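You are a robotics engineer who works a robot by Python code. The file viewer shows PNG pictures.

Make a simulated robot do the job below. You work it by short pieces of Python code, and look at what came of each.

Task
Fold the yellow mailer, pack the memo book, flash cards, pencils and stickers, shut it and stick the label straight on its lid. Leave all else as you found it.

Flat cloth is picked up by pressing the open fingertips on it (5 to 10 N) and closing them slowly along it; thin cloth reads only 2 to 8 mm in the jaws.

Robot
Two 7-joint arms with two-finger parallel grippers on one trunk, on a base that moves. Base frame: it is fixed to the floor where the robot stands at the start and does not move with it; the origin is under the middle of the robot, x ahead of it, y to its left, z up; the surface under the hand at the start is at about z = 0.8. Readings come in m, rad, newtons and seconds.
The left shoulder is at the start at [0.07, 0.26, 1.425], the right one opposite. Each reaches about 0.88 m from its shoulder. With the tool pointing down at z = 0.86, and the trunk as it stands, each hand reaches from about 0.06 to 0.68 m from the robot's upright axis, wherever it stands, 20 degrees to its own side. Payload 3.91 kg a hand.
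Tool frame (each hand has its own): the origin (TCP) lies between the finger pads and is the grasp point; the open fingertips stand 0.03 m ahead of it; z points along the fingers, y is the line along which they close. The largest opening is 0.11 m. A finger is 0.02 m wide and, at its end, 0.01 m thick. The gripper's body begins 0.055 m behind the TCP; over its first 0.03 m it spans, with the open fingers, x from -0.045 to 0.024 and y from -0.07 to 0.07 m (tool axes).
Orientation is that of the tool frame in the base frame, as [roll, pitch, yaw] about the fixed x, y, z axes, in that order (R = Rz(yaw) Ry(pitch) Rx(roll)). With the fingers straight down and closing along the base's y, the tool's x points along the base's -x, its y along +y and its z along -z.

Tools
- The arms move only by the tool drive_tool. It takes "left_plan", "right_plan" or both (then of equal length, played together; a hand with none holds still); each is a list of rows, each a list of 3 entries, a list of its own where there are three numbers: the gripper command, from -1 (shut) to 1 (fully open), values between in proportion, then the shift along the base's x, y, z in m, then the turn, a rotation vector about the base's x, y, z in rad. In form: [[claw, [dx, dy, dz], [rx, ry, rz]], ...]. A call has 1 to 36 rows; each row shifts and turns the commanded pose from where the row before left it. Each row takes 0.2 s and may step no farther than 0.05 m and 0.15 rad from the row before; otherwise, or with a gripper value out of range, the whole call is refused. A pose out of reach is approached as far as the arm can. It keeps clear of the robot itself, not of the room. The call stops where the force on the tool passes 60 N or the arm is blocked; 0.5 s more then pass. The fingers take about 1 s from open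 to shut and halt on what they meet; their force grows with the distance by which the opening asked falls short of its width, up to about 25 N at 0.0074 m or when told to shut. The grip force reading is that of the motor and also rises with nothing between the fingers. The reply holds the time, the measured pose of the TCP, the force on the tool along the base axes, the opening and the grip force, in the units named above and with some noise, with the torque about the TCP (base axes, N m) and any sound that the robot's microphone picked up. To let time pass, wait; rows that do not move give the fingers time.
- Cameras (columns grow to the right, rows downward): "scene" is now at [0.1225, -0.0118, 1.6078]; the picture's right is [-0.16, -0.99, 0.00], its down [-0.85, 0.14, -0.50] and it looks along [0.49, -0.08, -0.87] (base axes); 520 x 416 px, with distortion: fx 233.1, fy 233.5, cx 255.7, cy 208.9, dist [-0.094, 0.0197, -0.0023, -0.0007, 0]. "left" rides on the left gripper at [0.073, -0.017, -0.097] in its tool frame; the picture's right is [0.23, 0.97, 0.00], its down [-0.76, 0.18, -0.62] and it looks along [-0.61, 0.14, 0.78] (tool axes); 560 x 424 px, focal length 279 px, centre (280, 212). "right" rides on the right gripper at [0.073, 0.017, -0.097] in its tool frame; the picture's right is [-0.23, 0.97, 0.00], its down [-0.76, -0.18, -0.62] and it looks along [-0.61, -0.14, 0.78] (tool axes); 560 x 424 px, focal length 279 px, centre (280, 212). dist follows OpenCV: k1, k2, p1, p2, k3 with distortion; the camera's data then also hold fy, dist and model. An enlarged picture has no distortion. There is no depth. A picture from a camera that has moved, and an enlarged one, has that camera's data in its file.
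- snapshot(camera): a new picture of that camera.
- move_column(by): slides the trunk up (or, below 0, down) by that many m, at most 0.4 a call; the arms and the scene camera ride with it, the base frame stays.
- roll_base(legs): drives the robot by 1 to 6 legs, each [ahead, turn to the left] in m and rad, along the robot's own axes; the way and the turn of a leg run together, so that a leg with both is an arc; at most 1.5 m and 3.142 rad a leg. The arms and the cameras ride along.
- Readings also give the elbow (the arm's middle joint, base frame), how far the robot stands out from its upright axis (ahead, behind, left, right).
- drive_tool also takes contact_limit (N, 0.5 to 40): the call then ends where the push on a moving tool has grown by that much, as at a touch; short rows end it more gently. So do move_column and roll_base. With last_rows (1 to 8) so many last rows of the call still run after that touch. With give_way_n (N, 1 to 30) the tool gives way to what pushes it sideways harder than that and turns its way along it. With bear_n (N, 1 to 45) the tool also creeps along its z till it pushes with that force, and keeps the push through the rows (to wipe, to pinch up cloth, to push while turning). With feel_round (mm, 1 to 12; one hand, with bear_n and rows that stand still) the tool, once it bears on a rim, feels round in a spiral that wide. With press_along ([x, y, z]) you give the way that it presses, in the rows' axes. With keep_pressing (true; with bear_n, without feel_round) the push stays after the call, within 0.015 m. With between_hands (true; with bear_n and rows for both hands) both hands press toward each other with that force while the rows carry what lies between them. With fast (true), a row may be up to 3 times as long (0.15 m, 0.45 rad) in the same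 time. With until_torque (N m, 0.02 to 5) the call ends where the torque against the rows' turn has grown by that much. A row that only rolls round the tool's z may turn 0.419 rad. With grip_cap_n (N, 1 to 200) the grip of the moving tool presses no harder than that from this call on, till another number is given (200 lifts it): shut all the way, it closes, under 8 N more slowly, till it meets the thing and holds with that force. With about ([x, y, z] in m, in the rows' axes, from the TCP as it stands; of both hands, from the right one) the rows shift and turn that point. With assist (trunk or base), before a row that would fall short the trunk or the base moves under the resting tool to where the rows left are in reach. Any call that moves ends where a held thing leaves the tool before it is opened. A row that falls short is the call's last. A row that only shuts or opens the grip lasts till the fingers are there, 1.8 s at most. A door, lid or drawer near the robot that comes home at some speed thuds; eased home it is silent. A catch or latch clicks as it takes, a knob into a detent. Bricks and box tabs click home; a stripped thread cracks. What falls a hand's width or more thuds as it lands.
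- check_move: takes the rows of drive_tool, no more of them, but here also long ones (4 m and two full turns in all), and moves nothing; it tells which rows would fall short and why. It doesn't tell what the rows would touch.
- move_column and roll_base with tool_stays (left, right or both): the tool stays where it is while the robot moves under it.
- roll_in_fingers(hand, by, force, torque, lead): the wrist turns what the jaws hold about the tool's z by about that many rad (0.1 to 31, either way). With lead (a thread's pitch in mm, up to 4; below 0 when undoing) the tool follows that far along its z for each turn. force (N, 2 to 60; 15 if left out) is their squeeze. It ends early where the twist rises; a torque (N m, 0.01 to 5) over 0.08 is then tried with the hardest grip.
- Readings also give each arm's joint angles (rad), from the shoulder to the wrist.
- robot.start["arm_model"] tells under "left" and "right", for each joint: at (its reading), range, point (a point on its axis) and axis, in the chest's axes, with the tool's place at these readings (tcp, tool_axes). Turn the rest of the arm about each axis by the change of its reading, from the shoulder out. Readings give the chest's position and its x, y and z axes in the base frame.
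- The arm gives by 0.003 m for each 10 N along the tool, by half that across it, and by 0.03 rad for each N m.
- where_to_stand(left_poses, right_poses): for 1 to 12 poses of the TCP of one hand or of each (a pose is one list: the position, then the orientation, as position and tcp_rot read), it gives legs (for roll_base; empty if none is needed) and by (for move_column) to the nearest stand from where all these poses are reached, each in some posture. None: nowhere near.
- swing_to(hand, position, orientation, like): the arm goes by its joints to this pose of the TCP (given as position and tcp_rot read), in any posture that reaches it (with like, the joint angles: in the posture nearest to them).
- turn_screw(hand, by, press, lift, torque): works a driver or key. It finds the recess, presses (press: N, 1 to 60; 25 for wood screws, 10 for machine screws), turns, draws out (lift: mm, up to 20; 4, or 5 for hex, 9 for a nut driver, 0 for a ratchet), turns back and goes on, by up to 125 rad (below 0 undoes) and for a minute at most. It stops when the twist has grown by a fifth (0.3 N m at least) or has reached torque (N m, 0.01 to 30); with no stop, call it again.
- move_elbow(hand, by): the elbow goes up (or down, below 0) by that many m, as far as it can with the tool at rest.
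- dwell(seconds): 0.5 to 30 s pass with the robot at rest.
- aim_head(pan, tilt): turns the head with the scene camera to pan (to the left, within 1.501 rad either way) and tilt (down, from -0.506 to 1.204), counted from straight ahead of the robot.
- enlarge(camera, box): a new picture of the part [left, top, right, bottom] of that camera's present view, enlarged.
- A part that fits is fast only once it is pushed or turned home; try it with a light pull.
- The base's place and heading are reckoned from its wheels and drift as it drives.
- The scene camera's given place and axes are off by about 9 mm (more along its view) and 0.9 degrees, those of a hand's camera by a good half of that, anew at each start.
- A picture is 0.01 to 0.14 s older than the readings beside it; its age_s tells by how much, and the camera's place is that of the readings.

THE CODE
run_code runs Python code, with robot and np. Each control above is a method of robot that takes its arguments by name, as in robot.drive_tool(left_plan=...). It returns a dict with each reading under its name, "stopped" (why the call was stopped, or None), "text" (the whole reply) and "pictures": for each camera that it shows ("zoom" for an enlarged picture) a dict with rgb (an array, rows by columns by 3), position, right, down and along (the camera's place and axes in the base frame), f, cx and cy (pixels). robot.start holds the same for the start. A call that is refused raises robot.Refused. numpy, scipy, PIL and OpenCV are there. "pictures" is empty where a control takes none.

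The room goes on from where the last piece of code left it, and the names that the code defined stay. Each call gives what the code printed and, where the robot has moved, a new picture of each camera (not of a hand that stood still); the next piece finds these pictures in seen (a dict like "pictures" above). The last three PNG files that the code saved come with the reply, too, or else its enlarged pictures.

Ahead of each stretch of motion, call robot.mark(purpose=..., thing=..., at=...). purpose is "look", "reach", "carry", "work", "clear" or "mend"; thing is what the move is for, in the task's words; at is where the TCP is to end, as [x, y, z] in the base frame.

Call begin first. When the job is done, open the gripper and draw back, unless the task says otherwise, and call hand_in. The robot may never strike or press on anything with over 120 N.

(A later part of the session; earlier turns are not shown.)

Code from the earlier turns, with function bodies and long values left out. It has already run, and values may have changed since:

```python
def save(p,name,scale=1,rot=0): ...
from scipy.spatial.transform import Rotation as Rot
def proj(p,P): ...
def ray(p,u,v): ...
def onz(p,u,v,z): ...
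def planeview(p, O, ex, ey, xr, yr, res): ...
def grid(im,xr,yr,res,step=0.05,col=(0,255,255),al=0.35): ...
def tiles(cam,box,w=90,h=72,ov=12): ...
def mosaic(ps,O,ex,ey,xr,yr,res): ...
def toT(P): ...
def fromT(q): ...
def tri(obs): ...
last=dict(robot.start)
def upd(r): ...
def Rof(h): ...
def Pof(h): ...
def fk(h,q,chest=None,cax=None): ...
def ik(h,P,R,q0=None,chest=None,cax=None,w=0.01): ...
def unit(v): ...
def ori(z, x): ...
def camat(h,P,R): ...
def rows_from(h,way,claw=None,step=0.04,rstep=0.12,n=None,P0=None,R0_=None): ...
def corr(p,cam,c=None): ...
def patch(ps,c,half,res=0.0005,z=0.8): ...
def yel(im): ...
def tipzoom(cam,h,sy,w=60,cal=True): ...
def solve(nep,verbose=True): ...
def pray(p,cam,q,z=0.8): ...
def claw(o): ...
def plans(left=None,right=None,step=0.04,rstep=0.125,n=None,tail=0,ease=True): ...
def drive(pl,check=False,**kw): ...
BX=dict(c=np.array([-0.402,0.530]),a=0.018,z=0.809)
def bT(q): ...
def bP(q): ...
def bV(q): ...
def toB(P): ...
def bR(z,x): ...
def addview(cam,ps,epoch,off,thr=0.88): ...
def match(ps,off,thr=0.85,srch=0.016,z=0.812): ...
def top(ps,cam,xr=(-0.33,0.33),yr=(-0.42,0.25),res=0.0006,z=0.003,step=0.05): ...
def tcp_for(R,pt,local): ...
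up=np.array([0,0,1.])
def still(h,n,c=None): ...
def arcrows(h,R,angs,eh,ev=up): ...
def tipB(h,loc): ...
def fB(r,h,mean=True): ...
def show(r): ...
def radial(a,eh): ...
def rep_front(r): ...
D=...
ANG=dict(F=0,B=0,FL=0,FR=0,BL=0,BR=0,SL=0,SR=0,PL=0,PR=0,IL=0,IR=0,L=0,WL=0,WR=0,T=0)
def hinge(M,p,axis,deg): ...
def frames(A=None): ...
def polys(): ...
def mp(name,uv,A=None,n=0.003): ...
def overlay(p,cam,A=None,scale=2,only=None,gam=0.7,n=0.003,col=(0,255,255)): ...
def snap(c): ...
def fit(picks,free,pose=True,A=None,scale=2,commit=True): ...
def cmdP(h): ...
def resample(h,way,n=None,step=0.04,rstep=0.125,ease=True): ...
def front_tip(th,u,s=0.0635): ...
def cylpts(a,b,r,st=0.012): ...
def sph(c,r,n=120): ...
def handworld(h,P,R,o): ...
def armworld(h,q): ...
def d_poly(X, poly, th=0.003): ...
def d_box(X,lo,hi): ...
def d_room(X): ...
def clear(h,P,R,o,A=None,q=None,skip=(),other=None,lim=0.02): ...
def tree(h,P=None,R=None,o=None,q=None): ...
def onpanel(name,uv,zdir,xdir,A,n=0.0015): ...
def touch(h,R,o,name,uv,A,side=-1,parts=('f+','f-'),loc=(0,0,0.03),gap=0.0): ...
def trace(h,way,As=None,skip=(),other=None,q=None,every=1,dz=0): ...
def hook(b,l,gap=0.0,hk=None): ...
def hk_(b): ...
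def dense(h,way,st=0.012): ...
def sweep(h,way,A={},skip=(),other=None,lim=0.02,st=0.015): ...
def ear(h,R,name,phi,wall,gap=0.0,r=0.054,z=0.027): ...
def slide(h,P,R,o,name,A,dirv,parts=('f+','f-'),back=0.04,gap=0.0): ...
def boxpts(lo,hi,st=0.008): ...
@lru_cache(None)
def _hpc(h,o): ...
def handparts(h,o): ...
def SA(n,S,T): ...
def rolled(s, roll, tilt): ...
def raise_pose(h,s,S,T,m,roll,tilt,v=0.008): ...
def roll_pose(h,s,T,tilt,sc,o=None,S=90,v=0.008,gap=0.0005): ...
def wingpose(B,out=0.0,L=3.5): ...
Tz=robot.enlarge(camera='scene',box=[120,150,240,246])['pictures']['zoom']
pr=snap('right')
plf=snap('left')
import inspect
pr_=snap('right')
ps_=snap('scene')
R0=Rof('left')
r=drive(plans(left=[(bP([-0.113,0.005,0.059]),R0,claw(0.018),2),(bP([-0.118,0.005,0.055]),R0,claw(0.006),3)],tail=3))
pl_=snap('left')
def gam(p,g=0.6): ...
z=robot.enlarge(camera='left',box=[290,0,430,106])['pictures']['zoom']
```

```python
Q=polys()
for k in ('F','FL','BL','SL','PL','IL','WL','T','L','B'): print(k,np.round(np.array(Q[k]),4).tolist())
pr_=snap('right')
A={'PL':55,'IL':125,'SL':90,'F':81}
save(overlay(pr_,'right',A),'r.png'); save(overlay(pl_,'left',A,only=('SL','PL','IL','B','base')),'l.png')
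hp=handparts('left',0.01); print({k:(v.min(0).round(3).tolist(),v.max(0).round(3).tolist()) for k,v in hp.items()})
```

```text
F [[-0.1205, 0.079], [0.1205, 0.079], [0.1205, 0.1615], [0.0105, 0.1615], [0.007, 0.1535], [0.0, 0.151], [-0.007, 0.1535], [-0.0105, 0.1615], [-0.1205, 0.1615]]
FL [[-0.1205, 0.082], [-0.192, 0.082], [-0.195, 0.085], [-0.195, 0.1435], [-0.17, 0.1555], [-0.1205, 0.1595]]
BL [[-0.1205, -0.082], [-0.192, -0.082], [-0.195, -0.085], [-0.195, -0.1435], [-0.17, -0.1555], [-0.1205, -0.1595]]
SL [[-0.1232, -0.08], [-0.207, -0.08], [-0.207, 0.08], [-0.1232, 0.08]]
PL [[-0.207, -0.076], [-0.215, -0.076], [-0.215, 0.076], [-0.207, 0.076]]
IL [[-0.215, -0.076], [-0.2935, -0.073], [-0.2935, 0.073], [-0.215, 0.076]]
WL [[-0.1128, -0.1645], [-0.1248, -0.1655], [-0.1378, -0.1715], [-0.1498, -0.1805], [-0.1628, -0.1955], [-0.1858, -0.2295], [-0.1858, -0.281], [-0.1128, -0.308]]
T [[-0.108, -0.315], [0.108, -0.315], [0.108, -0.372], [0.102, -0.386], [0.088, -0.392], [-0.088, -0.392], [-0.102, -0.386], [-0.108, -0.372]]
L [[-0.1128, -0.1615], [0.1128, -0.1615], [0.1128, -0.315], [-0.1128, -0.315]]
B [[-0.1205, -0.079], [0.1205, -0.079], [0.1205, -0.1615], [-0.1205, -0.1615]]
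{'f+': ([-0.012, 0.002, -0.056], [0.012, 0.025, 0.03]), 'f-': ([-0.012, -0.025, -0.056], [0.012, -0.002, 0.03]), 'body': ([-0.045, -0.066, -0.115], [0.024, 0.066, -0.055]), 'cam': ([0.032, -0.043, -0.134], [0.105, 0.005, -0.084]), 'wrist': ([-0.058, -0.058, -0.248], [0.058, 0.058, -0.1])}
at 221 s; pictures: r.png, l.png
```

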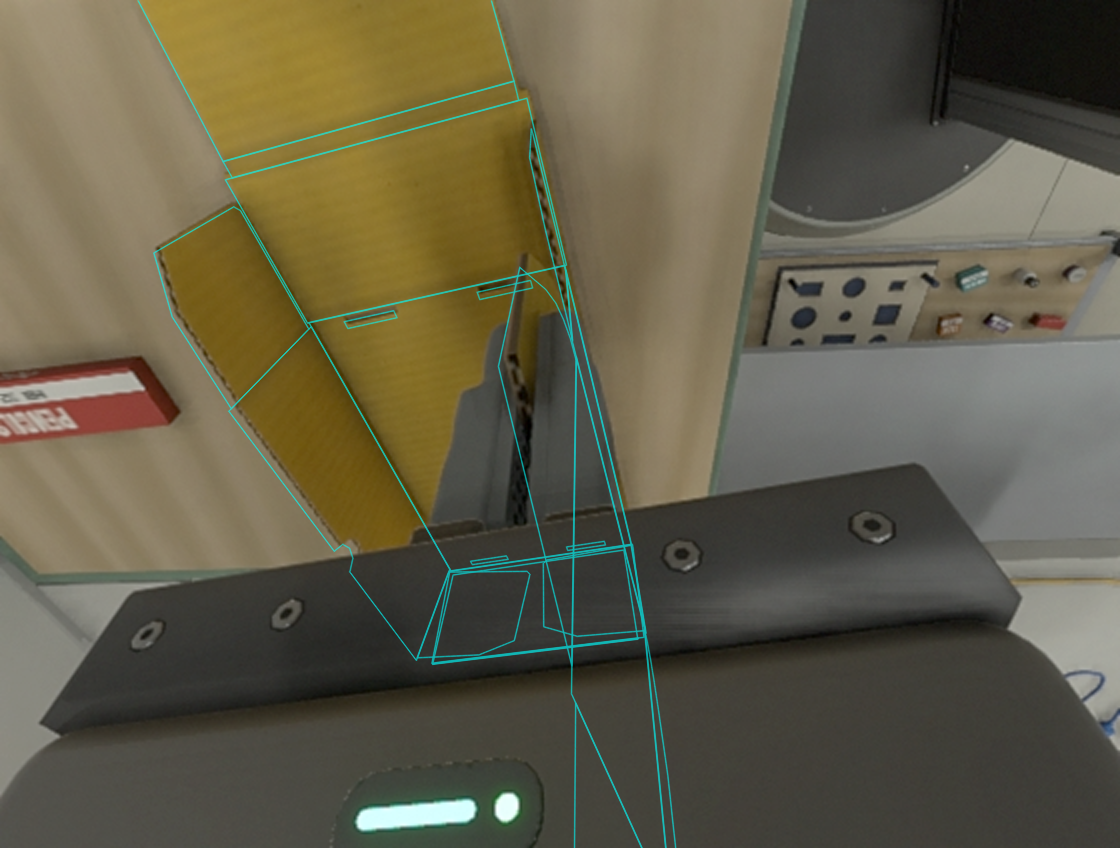

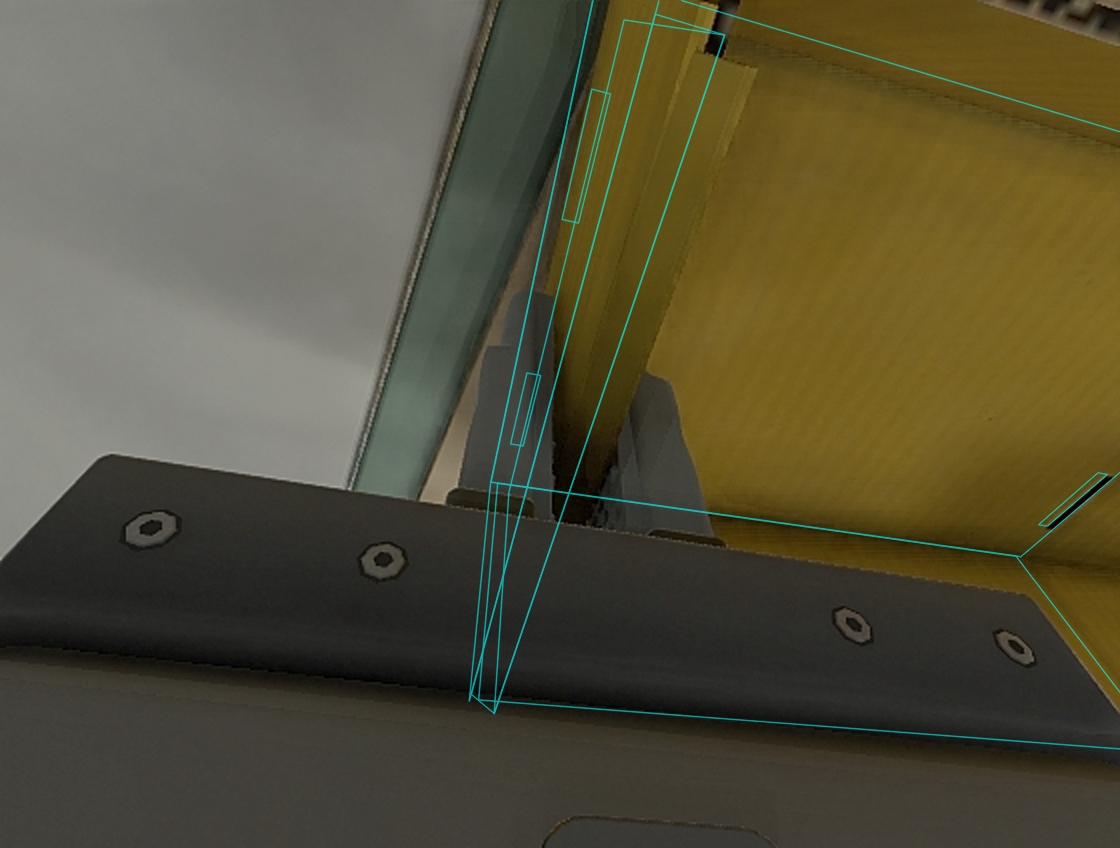

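```python
z=robot.enlarge(camera='scene',box=[250,175,330,239])['pictures']['zoom']; save(gam(z,0.7),'z.png',1.8)
z2=robot.enlarge(camera='right',box=[150,115,290,221])['pictures']['zoom']; save(gam(z2,0.7),'z2.png',1.5)
import os; print(sorted(os.listdir('.'))[:80])
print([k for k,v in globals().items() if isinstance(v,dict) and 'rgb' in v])
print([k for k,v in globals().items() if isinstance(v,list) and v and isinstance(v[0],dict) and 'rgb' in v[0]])
```

```text
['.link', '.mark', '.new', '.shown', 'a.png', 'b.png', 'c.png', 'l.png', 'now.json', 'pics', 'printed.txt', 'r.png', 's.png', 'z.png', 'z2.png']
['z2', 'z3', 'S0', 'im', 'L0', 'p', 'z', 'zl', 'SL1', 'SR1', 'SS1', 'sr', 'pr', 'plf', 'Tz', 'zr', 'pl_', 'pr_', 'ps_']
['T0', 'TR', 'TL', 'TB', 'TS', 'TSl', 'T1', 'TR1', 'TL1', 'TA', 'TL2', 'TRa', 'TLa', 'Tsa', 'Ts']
at 221 s; pictures: z.png, z2.png
```

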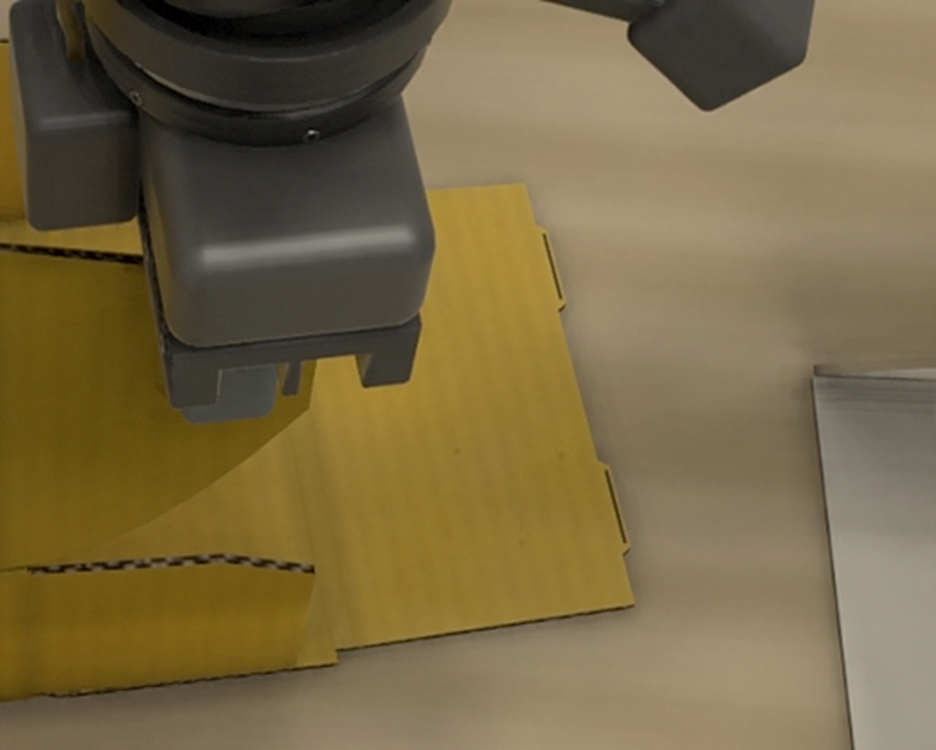

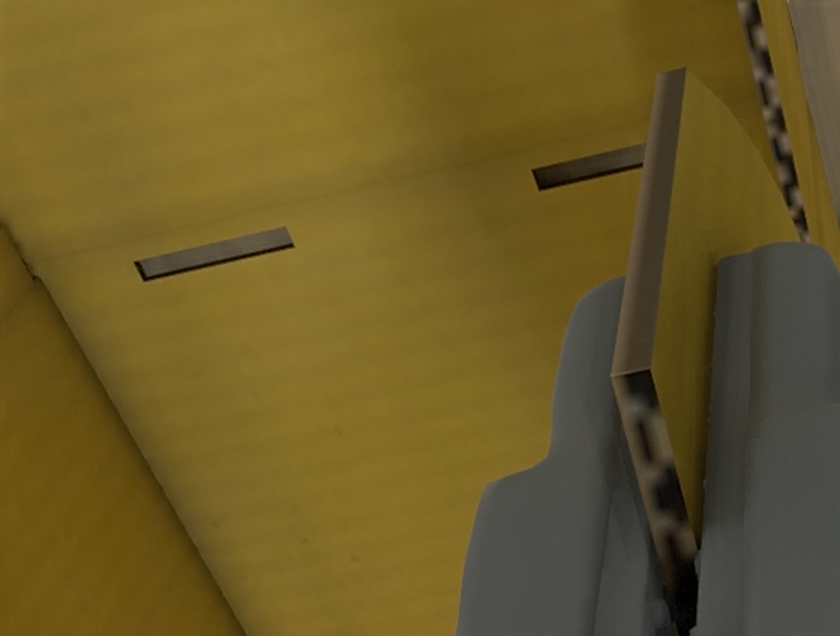

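```python
Tr=tiles('right',3) if False else None
zs=robot.enlarge(camera='scene',box=[250,175,330,239])['pictures']['zoom']
im=top([zs],'scene',xr=(0.18,0.32),yr=(-0.10,0.10),res=0.0002,step=0.01); save(im,'z.png')
zr=robot.enlarge(camera='right',box=[90,10,290,190])['pictures']['zoom']
im=top([zr],'right',xr=(0.10,0.26),yr=(-0.09,0.10),res=0.0002,step=0.01); save(im,'z2.png')
```

```text
at 221 s; pictures: z.png, z2.png
```

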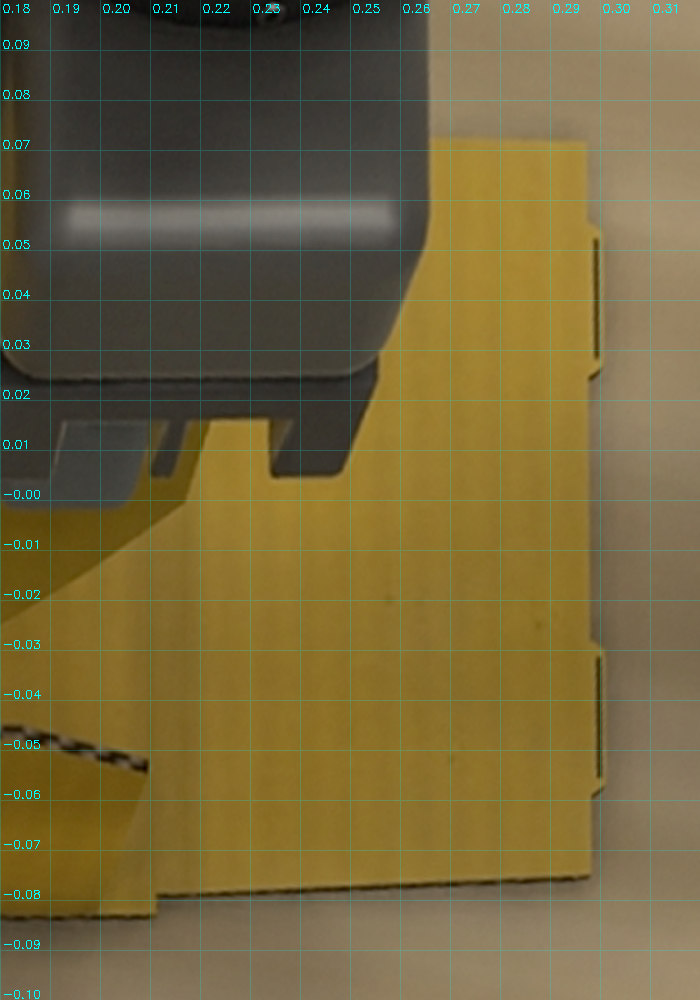

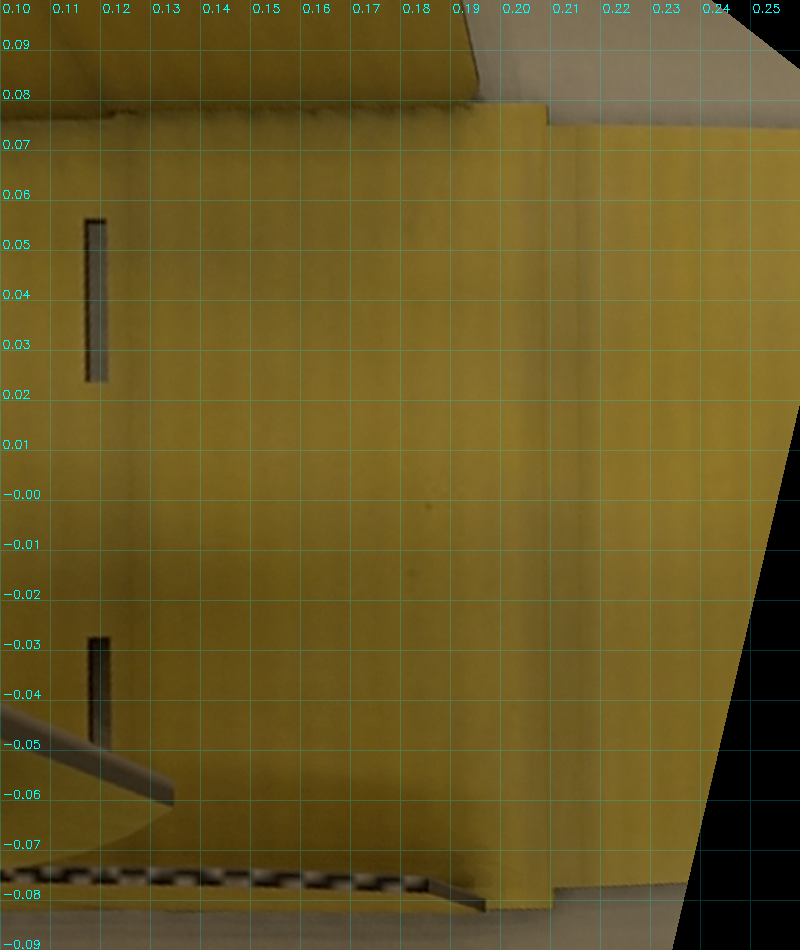

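```python
D['sp']=0.0065; D['Hi']=0.0803; D['Ho']=0.0836
robot.mark(purpose='work',thing='yellow mailer, left side wall',at=Pof('left').tolist())
r=drive({'left_plan':[[-1,bV([-0.001,0,0.001]).tolist(),[0,0,0]]]+still('left',3,-1)})
```

```text
t=222.0
  left B[-0.116, 0.0065, 0.0619] F[3.8, 1.9, 10.4] o=0.0088 gf=22.9
  right B[0.1683, -0.0829, 0.1993] F[-2.6, -0.1, 0.4] o=0.0028 gf=24.9
at 222 s; pictures: scene
```

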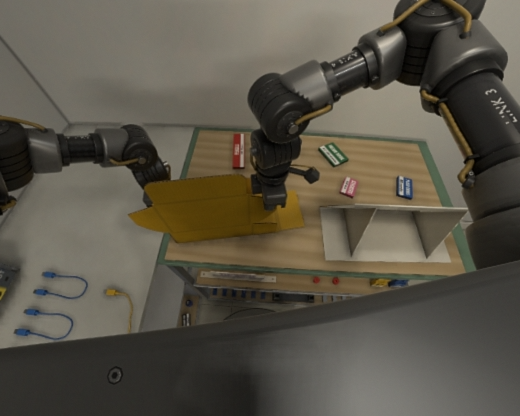

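```python
print([l for l in r['text'].split('\n') if 'sound' in l.lower() or 'click' in l.lower() or 'heard' in l.lower()])
p0=snap('left'); z0=robot.enlarge(camera='left',box=[290,0,430,106])['pictures']['zoom']
robot.mark(purpose='work',thing='yellow mailer, left side wall',at=Pof('left').tolist())
r=drive({'left_plan':[[claw(0.012),bV([0,0,0.0]).tolist(),[0,0,0]],[claw(0.018),[0,0,0],[0,0,0]]]+still('left',3,claw(0.022))})
p1=snap('left'); z1=robot.enlarge(camera='left',box=[290,0,430,106])['pictures']['zoom']
save(np.hstack([gam(p0),gam(p1)]),'l.png',1.5); save(np.hstack([gam(z0,0.5),gam(z1,0.5)]),'z.png',1.3)
```

```text
[]
t=224.6
  left B[-0.1165, 0.004, 0.0603] F[1.3, -0.3, 0.4] o=0.0223 gf=0.3
  right B[0.167, -0.0826, 0.198] F[-1.1, -0.1, -0.1] o=0.0028 gf=25.4
at 225 s; pictures: scene, left, l.png, z.png
```

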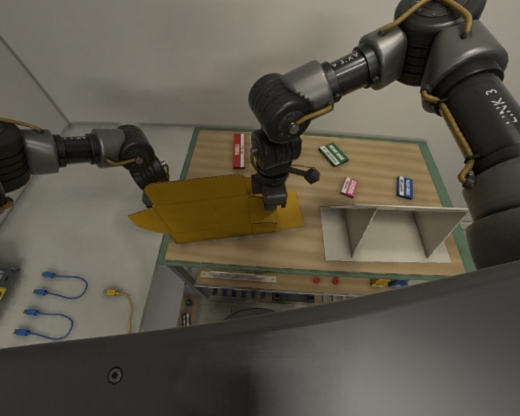

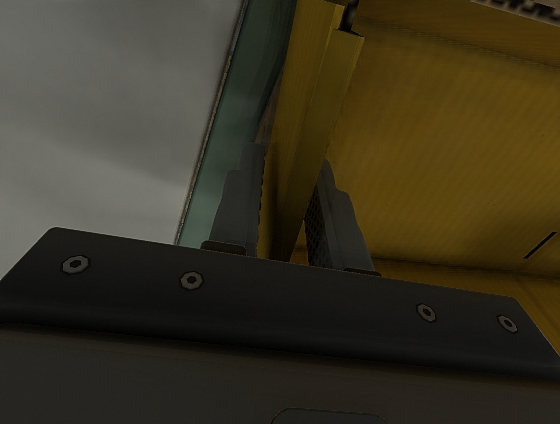

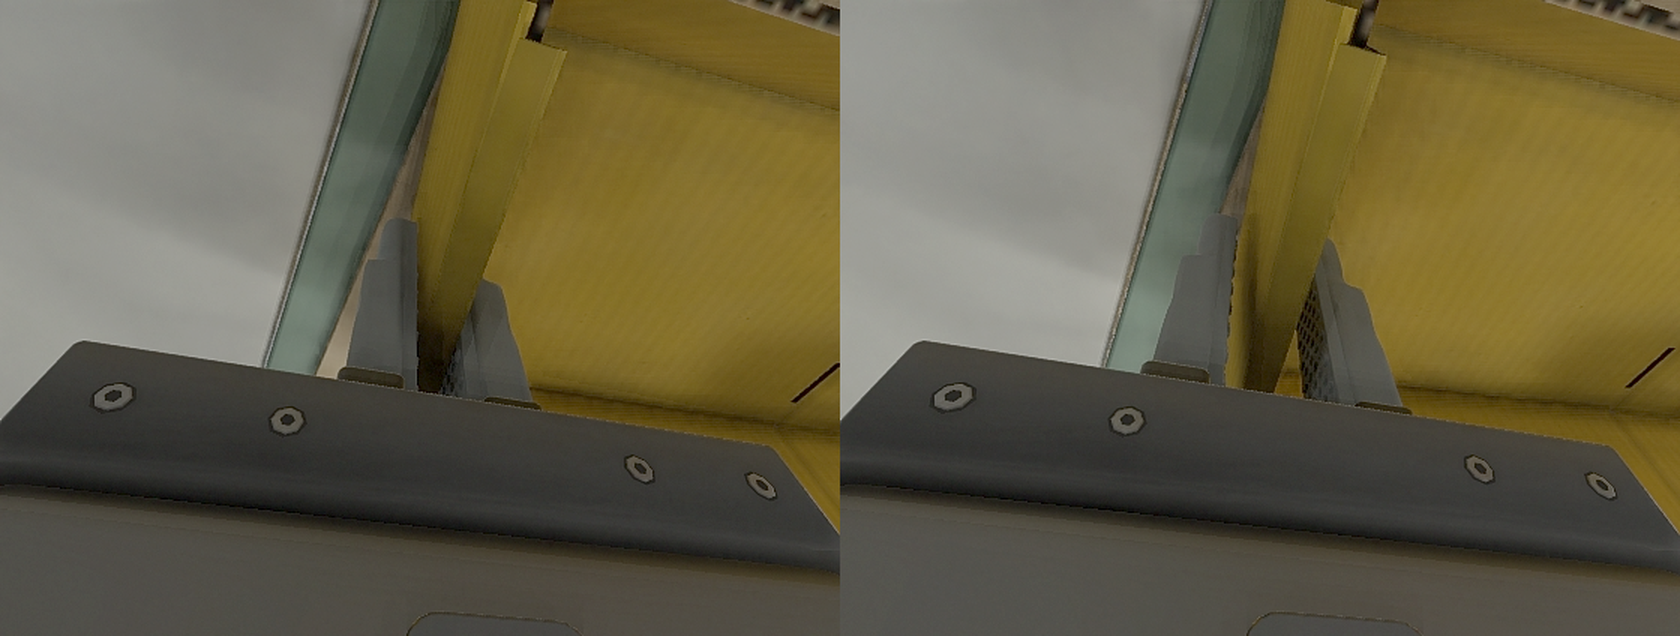

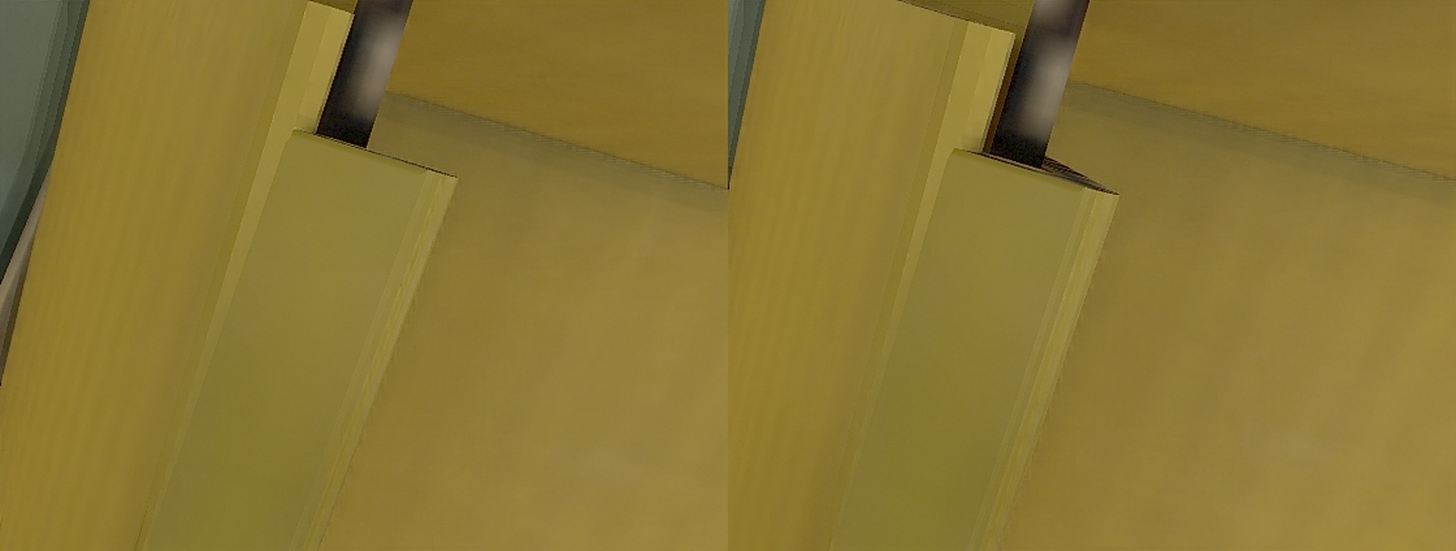

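```python
import linecache
ks=sorted([k for k in linecache.cache if k.startswith('code')],key=lambda s:int(s[4:]))
print(ks)
src={k:''.join(linecache.getlines(k)) for k in ks}
for k in ks:
    if 'drive(' in src[k] and int(k[4:])>=50: print(k,len(src[k]),[l[:110] for l in src[k].split('\n') if 'robot.mark' in l])
```

```text
['code0', 'code1', 'code2', 'code3', 'code4', 'code5', 'code6', 'code7', 'code8', 'code9', 'code10', 'code11', 'code12', 'code13', 'code14', 'code15', 'code16', 'code17', 'code18', 'code19', 'code20', 'code21', 'code22', 'code23', 'code24', 'code25', 'code26', 'code27', 'code28', 'code29', 'code30', 'code31', 'code32', 'code33', 'code34', 'code35', 'code36', 'code37', 'code38', 'code39', 'code40', 'code41', 'code42', 'code43', 'code44', 'code45', 'code46', 'code47', 'code48', 'code49', 'code50', 'code51', 'code52', 'code53', 'code54', 'code55', 'code56', 'code57', 'code58', 'code59', 'code60', 'code61', 'code62', 'code63', 'code64', 'code65', 'code66', 'code67', 'code68', 'code69', 'code70', 'code71', 'code72', 'code73', 'code74', 'code75', 'code76', 'code77', 'code78', 'code79', 'code80', 'code81', 'code82', 'code83', 'code84', 'code85', 'code86', 'code87', 'code88', 'code89', 'code90', 'code91', 'code92', 'code93', 'code94']
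code50 1194 []
code52 515 ["robot.mark(purpose='work',thing='back wall of the yellow mailer',at=hook(75,6).tolist())"]
code53 490 []
code54 442 []
code55 597 ["robot.mark(purpose='reach',thing='side panel of the yellow mailer',at=PRs.tolist())"]
code56 622 ["robot.mark(purpose='work',thing='back wall of the yellow mailer',at=way[-1][0].tolist())"]
code57 435 []
code58 620 []
code61 476 ["robot.mark(purpose='reach',thing='back left ear of the yellow mailer',at=Pe0.tolist())", "robot.mark(purpose='work',thing='back left ear of the yellow mailer',at=we[-1][0].tolist())"]
code63 434 []
code66 780 ["robot.mark(purpose='reach',thing='front left ear of the yellow mailer',at=Pe0.tolist())", "robot.mark(purpose='work',thing='front left ear of the yellow mailer',at=we[-1][0].tolist())"]
code67 675 ["robot.mark(purpose='reach',thing='left side wall of the yellow mailer',at=PLs.tolist())"]
code68 572 []
code69 398 ["robot.mark(purpose='work',thing='left side wall of the yellow mailer',at=bP([-0.105,0.01,0.06]).tolist())"]
code70 2269 []
code71 382 ["robot.mark(purpose='mend',thing='left side wall of the yellow mailer',at=bP([-0.304,0.008,0.022]).tolist())"]
code72 557 []
code73 842 ["robot.mark(purpose='work',thing='left side wall of the yellow mailer',at=wa[-1][0].tolist())"]
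code75 276 []
code76 398 ["robot.mark(purpose='mend',thing='left side wall of the yellow mailer',at=w[0].tolist())"]
code78 668 ["robot.mark(purpose='mend',thing='back wall of the yellow mailer',at=Pu.tolist())"]
code79 564 ["robot.mark(purpose='work',thing='left side wall of the yellow mailer',at=bP([-0.119,0.008,0.057]).tolist())"]
code80 329 []
code84 253 []
code87 370 ["robot.mark(purpose='work',thing='yellow mailer, left side wall',at=bP([-0.118,0.005,0.055]).tolist())"]
code92 224 ["robot.mark(purpose='work',thing='yellow mailer, left side wall',at=Pof('left').tolist())"]
code93 613 ["robot.mark(purpose='work',thing='yellow mailer, left side wall',at=Pof('left').tolist())"]
code94 306 ["    if 'drive(' in src[k] and int(k[4:])>=50: print(k,len(src[k]),[l[:110] for l in src[k].split('\\n') if 'rob"]
at 225 s; pictures: none, as the robot has not moved
```

```python
ANG.update(SL=90,PL=90,IL=90,F=80,B=80)
BX['c']=bT([0.002,-0.0015,0])[:2]
eu=bV([1,0,0]); ev_=bV([0,1,0])
def Rz(a): return Rot.from_rotvec([0,0,a]).as_matrix()
RRl=bR([0,0,-1],[-1,0,0])   # camera on the -u side
Pr=Pof('right'); Pl=Pof('left'); RLo=bR([0,0,-1],[-1,0,0])
Rr0=Rof('right')
wr=[(Pr+0.025*up,Rr0,claw(0.04),1.5),(Pr+0.05*up+0.012*ev_,Rr0),(bP([0.17,0.0,0.25]),Rz(0.35)@Rr0),(bP([0.09,0.08,0.21]),Rz(1.5)@Rr0),(bP([0.0,0.09,0.17]),Rz(2.6)@Rr0),(bP([-0.035,0.09,0.14]),RRl,claw(0.045))]
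wl=[(Pl+0.03*up,Rof('left'),claw(0.035),1.5),(Pl+0.07*up,Rof('left')),(bP([-0.22,0.0,0.15]),Rz(0.5)@Rof('left'),claw(0.01)),(bP([-0.35,0.0,0.15]),RLo,-1)]
sweep('left',wl); sweep('right',wr,skip=('WR',),other=tree('left',wl[-1][0],RLo,0,ik('left',wl[-1][0],RLo)[0]),lim=0.03)
pl=plans(left=wl,right=wr); print(len(pl['left_plan']),robot.check_move(**pl)['text'])
# the half turn, in the model
c0,a0=BX['c'].copy(),BX['a']; q=ik('right',wr[-1][0],RRl,ik('right',wr[3][0],wr[3][1])[0])[0]
tl=tree('left',wl[-1][0],RLo,0,ik('left',wl[-1][0],RLo)[0])
def boxcloud(A=None,st=0.01):
    out=[]
    for k,pl in polys().items():
        pl=np.array(pl); X=np.vstack([np.linspace(a,b,int(np.linalg.norm(b-a)/st)+2) for a,b in zip(pl,np.roll(pl,-1,0))])
        out.append(bP(mp(k,X,A,0.0015)))
    return np.vstack(out)
for t in np.linspace(0,1,7):
    BX['a']=a0-t*np.pi
    P=bP([-0.035,0.0803,0.07]); R=bR([0,0,-1],[-1,0,0]); q,e=ik('right',P,R,q); X=boxcloud({'F':90,'B':75})
    print('%.2f'%t,np.round(q,2),'%.3f'%e,clear('right',P,R,0.003,{'F':90,'B':88},q,('F',),tl,0.04)[:4],'box-left %.3f'%tl.query(X)[0].min(),{k:round(v,3) for k,v in d_room(X).items() if k in('board','disp')},'min dist to robot axis %.3f'%np.linalg.norm(toT(X)[:,:2]-[-0.265,-0.004],axis=1).min(),'max ey low %.3f'%toT(X)[X[:,2]<0.84,1].max())
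BX['c'],BX['a']=c0,a0
```

```text
left ik 0.000 q [ 1.57  0.88 -1.91  1.56 -1.23  0.    0.64] [(6, 'f-', 'SL', 'seg0'), (8, 'f-', 'FL', 'seg0'), (9, 'f+', 'IL', 'seg0'), (10, 'f-', 'BL', 'seg0'), (10, 'f-', 'PL', 'seg0')]
right ik 0.112 q [ 1.52 -0.37 -2.06  0.7  -1.15  0.31 -1.95] [(17, 'body', 'T', 'seg0')]
29 right hand would fall short: row 24, 25, 26, 27, 28, 29 (row 24: joint 2 at its end (1 is at the shoulder); short by 0.005 m and 0.052 rad; no clear posture reaches the last pose from here; it does with the base 0.2 m ahead and 0.0 to the left; it does with the tool turned by [0.087, -0.244, 0.0] rad about the base axes; with assist the robot looks for a place from which the rows are in reach)
0.00 [ 1.36 -0.37 -2.02  0.61 -1.12  0.17 -2.04] 0.130 [] box-left 0.152 {'board': np.float64(0.07), 'disp': np.float64(0.134)} min dist to robot axis 0.360 max ey low 0.601
0.17 [ 1.42 -0.37 -2.29  0.63 -0.98  0.41 -1.4 ] 0.061 [] box-left 0.082 {'board': np.float64(0.096), 'disp': np.float64(0.21)} min dist to robot axis 0.307 max ey low 0.606
0.33 [ 1.39 -0.28 -2.11  0.7  -1.11  0.25 -0.98] 0.000 [] box-left 0.119 {'board': np.float64(0.201), 'disp': np.float64(0.199)} min dist to robot axis 0.217 max ey low 0.633
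0.50 [ 1.38 -0.09 -1.92  1.05 -1.19 -0.01 -0.36] 0.000 [] box-left 0.147 {'board': np.float64(0.275), 'disp': np.float64(0.15)} min dist to robot axis 0.215 max ey low 0.621
0.67 [ 1.32 -0.01 -1.8   1.29 -1.28 -0.17  0.28] 0.000 [] box-left 0.119 {'board': np.float64(0.244), 'disp': np.float64(0.166)} min dist to robot axis 0.277 max ey low 0.631
0.83 [ 1.26 -0.02 -1.72  1.4  -1.38 -0.28  0.93] 0.000 [] box-left 0.082 {'board': np.float64(0.214), 'disp': np.float64(0.107)} min dist to robot axis 0.404 max ey low 0.629
1.00 [ 1.21 -0.11 -1.68  1.39 -1.44 -0.33  1.52] 0.000 [] box-left 0.127 {'board': np.float64(0.231), 'disp': np.float64(0.117)} min dist to robot axis 0.428 max ey low 0.590
at 225 s; pictures: scene
```

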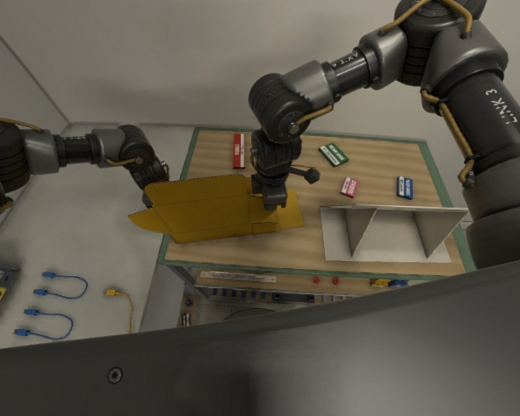

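```python
UG=0.028
wr=[(Pr+0.025*up,Rr0,claw(0.04),1.5),(Pr+0.05*up+0.012*ev_,Rr0),(bP([0.175,0.0,0.25]),Rz(0.35)@Rr0),(bP([0.12,0.07,0.21]),Rz(1.5)@Rr0),(bP([0.06,0.087,0.17]),Rz(2.6)@Rr0),(bP([UG,0.087,0.135]),RRl,claw(0.045))]
pl=plans(left=wl,right=wr+[(bP([UG,0.0803,0.07]),RRl)]); print(len(pl['left_plan']),robot.check_move(**pl)['text'])
sweep('right',wr,skip=('WR',),other=tl,lim=0.03)
q=ik('right',wr[-1][0],RRl,ik('right',wr[3][0],wr[3][1])[0])[0]
keepA=dict(ANG)
for t in np.linspace(0,1,7):
    BX['a']=a0-t*np.pi
    P=bP([UG,0.0803,0.07]); R=bR([0,0,-1],[-1,0,0]); q,e=ik('right',P,R,q)
    print('%.2f'%t,np.round(q,2),'%.3f'%e,clear('right',P,R,0.003,{'F':90,'B':88},q,('F',),tl,0.04)[:4])
tr=tree('right',P,R,0.003,q); ANG.update(F=90,B=80)
ql=ik('left',wl[-1][0],RLo)[0]
for name,roll,tilt in [('BR',0,40),('BR',0,50),('BR',-90,46),('BR',90,46),('FR',0,40),('FR',-90,40)]:
    R=rolled(1,roll,tilt); sq=[(0,80),(20,90),(50,88),(90,82),(123,80),(148,80)] if name=='BR' else [(p,90) for p in (0,20,50,90,123,148)]
    print(name,roll,tilt)
    trace('left',[(ear('left',R,name,p,w),R,-1) for p,w in sq],[{name:p,name[0]:w} for p,w in sq],skip=(name,),other=tr,q=ql)
BX['c'],BX['a']=c0,a0; ANG.update(keepA)
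```

```text
30 every row is in reach
right ik 0.001 q [ 1.62 -0.37 -2.46  0.83 -0.84  0.6  -1.69] [(17, 'body', 'T', 'seg0')]
0.00 [ 1.43 -0.37 -2.36  0.65 -0.95  0.46 -1.88] 0.019 []
0.17 [ 1.44 -0.2  -2.14  0.92 -1.05  0.21 -1.37] 0.000 []
0.33 [ 1.41 -0.07 -1.98  1.19 -1.14 -0.   -0.77] 0.000 []
0.50 [ 1.35 -0.02 -1.87  1.37 -1.24 -0.15 -0.14] 0.000 []
0.67 [ 1.29 -0.06 -1.79  1.42 -1.33 -0.25  0.47] 0.000 []
0.83 [ 1.23 -0.16 -1.71  1.34 -1.41 -0.3   1.  ] 0.000 []
1.00 [ 1.19 -0.28 -1.65  1.12 -1.43 -0.34  1.42] 0.000 []
BR 0 40
0 [ 1.25  0.45 -1.95  0.69 -0.7   0.83  0.49] err 0.001 elb [-0.73  0.32  1.19] []
1 [ 1.25  0.6  -1.87  0.98 -0.69  0.66  0.52] err 0.000 elb [-0.77  0.29  1.2 ] []
2 [ 1.23  0.67 -1.84  1.16 -0.68  0.55  0.57] err 0.000 elb [-0.8   0.27  1.2 ] []
3 [ 1.22  0.69 -1.8   1.32 -0.66  0.42  0.65] err 0.000 elb [-0.8   0.26  1.2 ] [(4, 'body', 'WR')]
4 [ 1.21  0.65 -1.78  1.34 -0.66  0.38  0.69] err 0.000 elb [-0.79  0.27  1.2 ] [(0, 'body', 'WR')]
5 [ 1.21  0.59 -1.78  1.29 -0.66  0.38  0.7 ] err 0.000 elb [-0.77  0.29  1.19] [(0, 'body', 'WR'), (6, 'body', 'L'), (10, 'wrist', 'WR')]
BR 0 50
0 [ 1.18  0.43 -2.01  0.55 -0.49  1.09  0.57] err 0.001 elb [-0.72  0.31  1.17] []
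1 [ 1.2   0.59 -1.93  0.87 -0.51  0.9   0.57] err 0.000 elb [-0.77  0.28  1.18] []
2 [ 1.19  0.67 -1.89  1.06 -0.5   0.78  0.59] err 0.000 elb [-0.79  0.26  1.19] []
3 [ 1.18  0.7  -1.85  1.24 -0.49  0.63  0.65] err 0.000 elb [-0.8   0.25  1.19] []
4 [ 1.18  0.67 -1.83  1.26 -0.49  0.58  0.68] err 0.000 elb [-0.79  0.26  1.19] [(0, 'body', 'WR')]
5 [ 1.17  0.61 -1.83  1.21 -0.49  0.58  0.7 ] err 0.000 elb [-0.78  0.28  1.18] [(0, 'body', 'WR')]
BR -90 46
0 [ 1.26  0.49 -2.2   0.77 -0.21  0.96 -0.73] err 0.001 elb [-0.75  0.31  1.19] []
1 [ 1.3   0.59 -2.2   0.99 -0.22  0.84 -0.74] err 0.000 elb [-0.78  0.29  1.21] []
2 [ 1.32  0.65 -2.2   1.15 -0.22  0.73 -0.75] err 0.000 elb [-0.79  0.28  1.22] [(10, 'body', 'WR')]
3 [ 1.34  0.66 -2.18  1.31 -0.23  0.59 -0.71] err 0.000 elb [-0.8   0.28  1.23] []
4 [ 1.34  0.62 -2.16  1.33 -0.23  0.55 -0.68] err 0.000 elb [-0.79  0.29  1.22] []
5 [ 1.33  0.57 -2.15  1.28 -0.23  0.55 -0.66] err 0.000 elb [-0.77  0.3   1.22] [(11, 'cam', 'WR')]
BR 90 46
0 [ 1.18  0.4  -1.83  0.49 -0.86  0.96  1.84] err 0.001 elb [-0.71  0.32  1.17] []
1 [ 1.15  0.57 -1.67  0.81 -0.87  0.74  1.88] err 0.000 elb [-0.76  0.29  1.18] []
2 [ 1.11  0.66 -1.59  1.03 -0.85  0.61  1.95] err 0.000 elb [-0.79  0.26  1.17] [(10, 'body', 'WR')]
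3 [ 1.07  0.7  -1.53  1.23 -0.81  0.47  2.05] err 0.000 elb [-0.8   0.25  1.17] []
4 [ 1.06  0.66 -1.52  1.25 -0.81  0.42  2.09] err 0.000 elb [-0.79  0.25  1.16] []
5 [ 1.07  0.6  -1.52  1.2  -0.8   0.42  2.1 ] err 0.000 elb [-0.77  0.27  1.16] [(6, 'body', 'WR')]
FR 0 40
0 [ 1.09  1.   -1.77  1.75 -0.6   0.22  0.61] err 0.000 elb [-0.87  0.16  1.2 ] []
1 [ 1.11  0.96 -1.77  1.67 -0.62  0.27  0.61] err 0.000 elb [-0.86  0.18  1.2 ] []
2 [ 1.14  0.9  -1.76  1.58 -0.64  0.31  0.62] err 0.000 elb [-0.85  0.2   1.2 ] []
3 [ 1.14  0.8  -1.75  1.54 -0.64  0.28  0.66] err 0.000 elb [-0.83  0.23  1.19] []
4 [ 1.14  0.76 -1.74  1.56 -0.64  0.23  0.7 ] err 0.000 elb [-0.82  0.24  1.19] []
5 [ 1.12  0.75 -1.74  1.62 -0.63  0.17  0.74] err 0.000 elb [-0.81  0.24  1.18] []
FR -90 40
0 [ 1.22  0.97 -1.98  1.74 -0.48  0.25 -0.91] err 0.000 elb [-0.86  0.18  1.22] []
1 [ 1.23  0.94 -1.97  1.68 -0.49  0.29 -0.91] err 0.000 elb [-0.86  0.19  1.22] []
2 [ 1.24  0.88 -1.96  1.6  -0.5   0.33 -0.89] err 0.000 elb [-0.85  0.21  1.22] []
3 [ 1.24  0.79 -1.94  1.55 -0.51  0.32 -0.84] err 0.000 elb [-0.82  0.24  1.21] []
4 [ 1.24  0.75 -1.93  1.57 -0.5   0.26 -0.8 ] err 0.000 elb [-0.81  0.25  1.21] []
5 [ 1.22  0.73 -1.92  1.63 -0.49  0.2  -0.77] err 0.000 elb [-0.81  0.25  1.2 ] [(14, 'body', 'other')]
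at 225 s; pictures: scene
```

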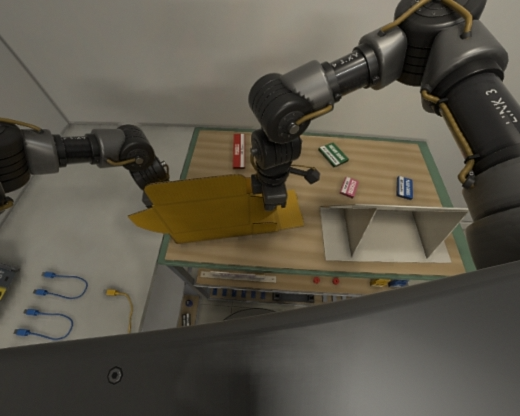

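```python
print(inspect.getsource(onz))
q_=corr(pr_,'right')
for zz in (0.2,0.3,0.4): print(zz,[np.round(toT(onz(q_,np.array(px)/2.,zz))[:2]-[-0.265,-0.004],3).tolist() for px in [(932,122),(940,20),(1010,140),(830,215),(772,190)]])
UG=0.032
RW=rolled(-1,90,46)
wr=[(Pr+0.025*up,Rr0,claw(0.04),1.5),(Pr+0.05*up+0.012*ev_,Rr0),(bP([0.175,0.0,0.25]),Rz(0.35)@Rr0),(bP([0.12,0.07,0.21]),Rz(1.5)@Rr0),(bP([0.06,0.087,0.17]),Rz(2.6)@Rr0),(bP([UG,0.087,0.135]),RRl,claw(0.045))]
wl=[(Pl+0.03*up,Rof('left'),claw(0.035),1.5),(Pl+0.07*up,Rof('left')),(bP([-0.22,0.01,0.145]),rolled(-1,90,20),claw(0.01)),(bP([-0.32,0.04,0.12]),RW,-1)]
sweep('left',wl)
robot.mark(purpose='reach',thing='front wall of the yellow mailer',at=bP([UG,0.0803,0.07]).tolist())
r=drive(plans(left=wl,right=wr),check=True)
plf=snap('left'); pr=snap('right'); save(overlay(pr,'right'),'a.png'); save(overlay(plf,'left'),'b.png')
Tz=robot.enlarge(camera='scene',box=[120,160,320,280])['pictures']['zoom']; save(overlay(Tz,'scene'),'c.png')
```

```text
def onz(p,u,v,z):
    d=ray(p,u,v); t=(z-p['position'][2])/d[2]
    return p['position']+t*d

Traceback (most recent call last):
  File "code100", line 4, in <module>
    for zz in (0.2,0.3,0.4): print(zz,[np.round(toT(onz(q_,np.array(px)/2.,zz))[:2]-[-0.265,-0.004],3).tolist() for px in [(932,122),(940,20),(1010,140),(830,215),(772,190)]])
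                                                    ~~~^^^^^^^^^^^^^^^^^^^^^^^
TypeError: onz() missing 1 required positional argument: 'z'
at 225 s; pictures: none, as the robot has not moved
```

```python
for zz in (0.2,0.3,0.4): print(zz,[np.round(toT(onz(q_,px[0]/2,px[1]/2,zz))[:2]-[-0.265,-0.004],3).tolist() for px in [(932,122),(940,20),(1010,140),(830,215),(772,190)]])
UG=0.032
RW=rolled(-1,90,46)
wr=[(Pr+0.025*up,Rr0,claw(0.04),1.5),(Pr+0.05*up+0.012*ev_,Rr0),(bP([0.175,0.0,0.25]),Rz(0.35)@Rr0),(bP([0.12,0.07,0.21]),Rz(1.5)@Rr0),(bP([0.06,0.087,0.17]),Rz(2.6)@Rr0),(bP([UG,0.087,0.135]),RRl,claw(0.045))]
wl=[(Pl+0.03*up,Rof('left'),claw(0.035),1.5),(Pl+0.07*up,Rof('left')),(bP([-0.22,0.01,0.145]),rolled(-1,90,20),claw(0.01)),(bP([-0.32,0.04,0.12]),RW,-1)]
sweep('left',wl)
robot.mark(purpose='reach',thing='front wall of the yellow mailer',at=bP([UG,0.0803,0.07]).tolist())
r=drive(plans(left=wl,right=wr),check=True)
plf=snap('left'); pr=snap('right'); save(overlay(pr,'right'),'a.png'); save(overlay(plf,'left'),'b.png')
Tz=robot.enlarge(camera='scene',box=[120,160,320,280])['pictures']['zoom']; save(overlay(Tz,'scene'),'c.png')
```

```text
0.2 [[-0.11, -0.103], [0.014, -0.074], [-0.144, -0.226], [-0.234, 0.016], [-0.187, 0.115]]
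0.3 [[-0.088, -0.046], [0.022, -0.02], [-0.118, -0.155], [-0.198, 0.06], [-0.157, 0.148]]
0.4 [[-0.066, 0.012], [0.031, 0.035], [-0.092, -0.084], [-0.163, 0.105], [-0.126, 0.182]]
left ik 0.000 q [ 1.39  0.83 -2.02  1.02 -0.7   0.95 -1.16] [(6, 'f-', 'SL', 'seg0'), (8, 'f-', 'FL', 'seg0'), (9, 'f+', 'IL', 'seg0'), (10, 'f-', 'BL', 'seg0'), (10, 'f-', 'PL', 'seg0')]
t=232.1
  left B[-0.3211, 0.0396, 0.1186] F[-0.1, 0.3, -1.8] o=0.0084 gf=24.9
  right B[0.034, 0.0879, 0.1367] F[1.2, 0.1, 0.9] o=0.0452 gf=0.2
at 232 s; pictures: scene, right, left, a.png, b.png, c.png
```

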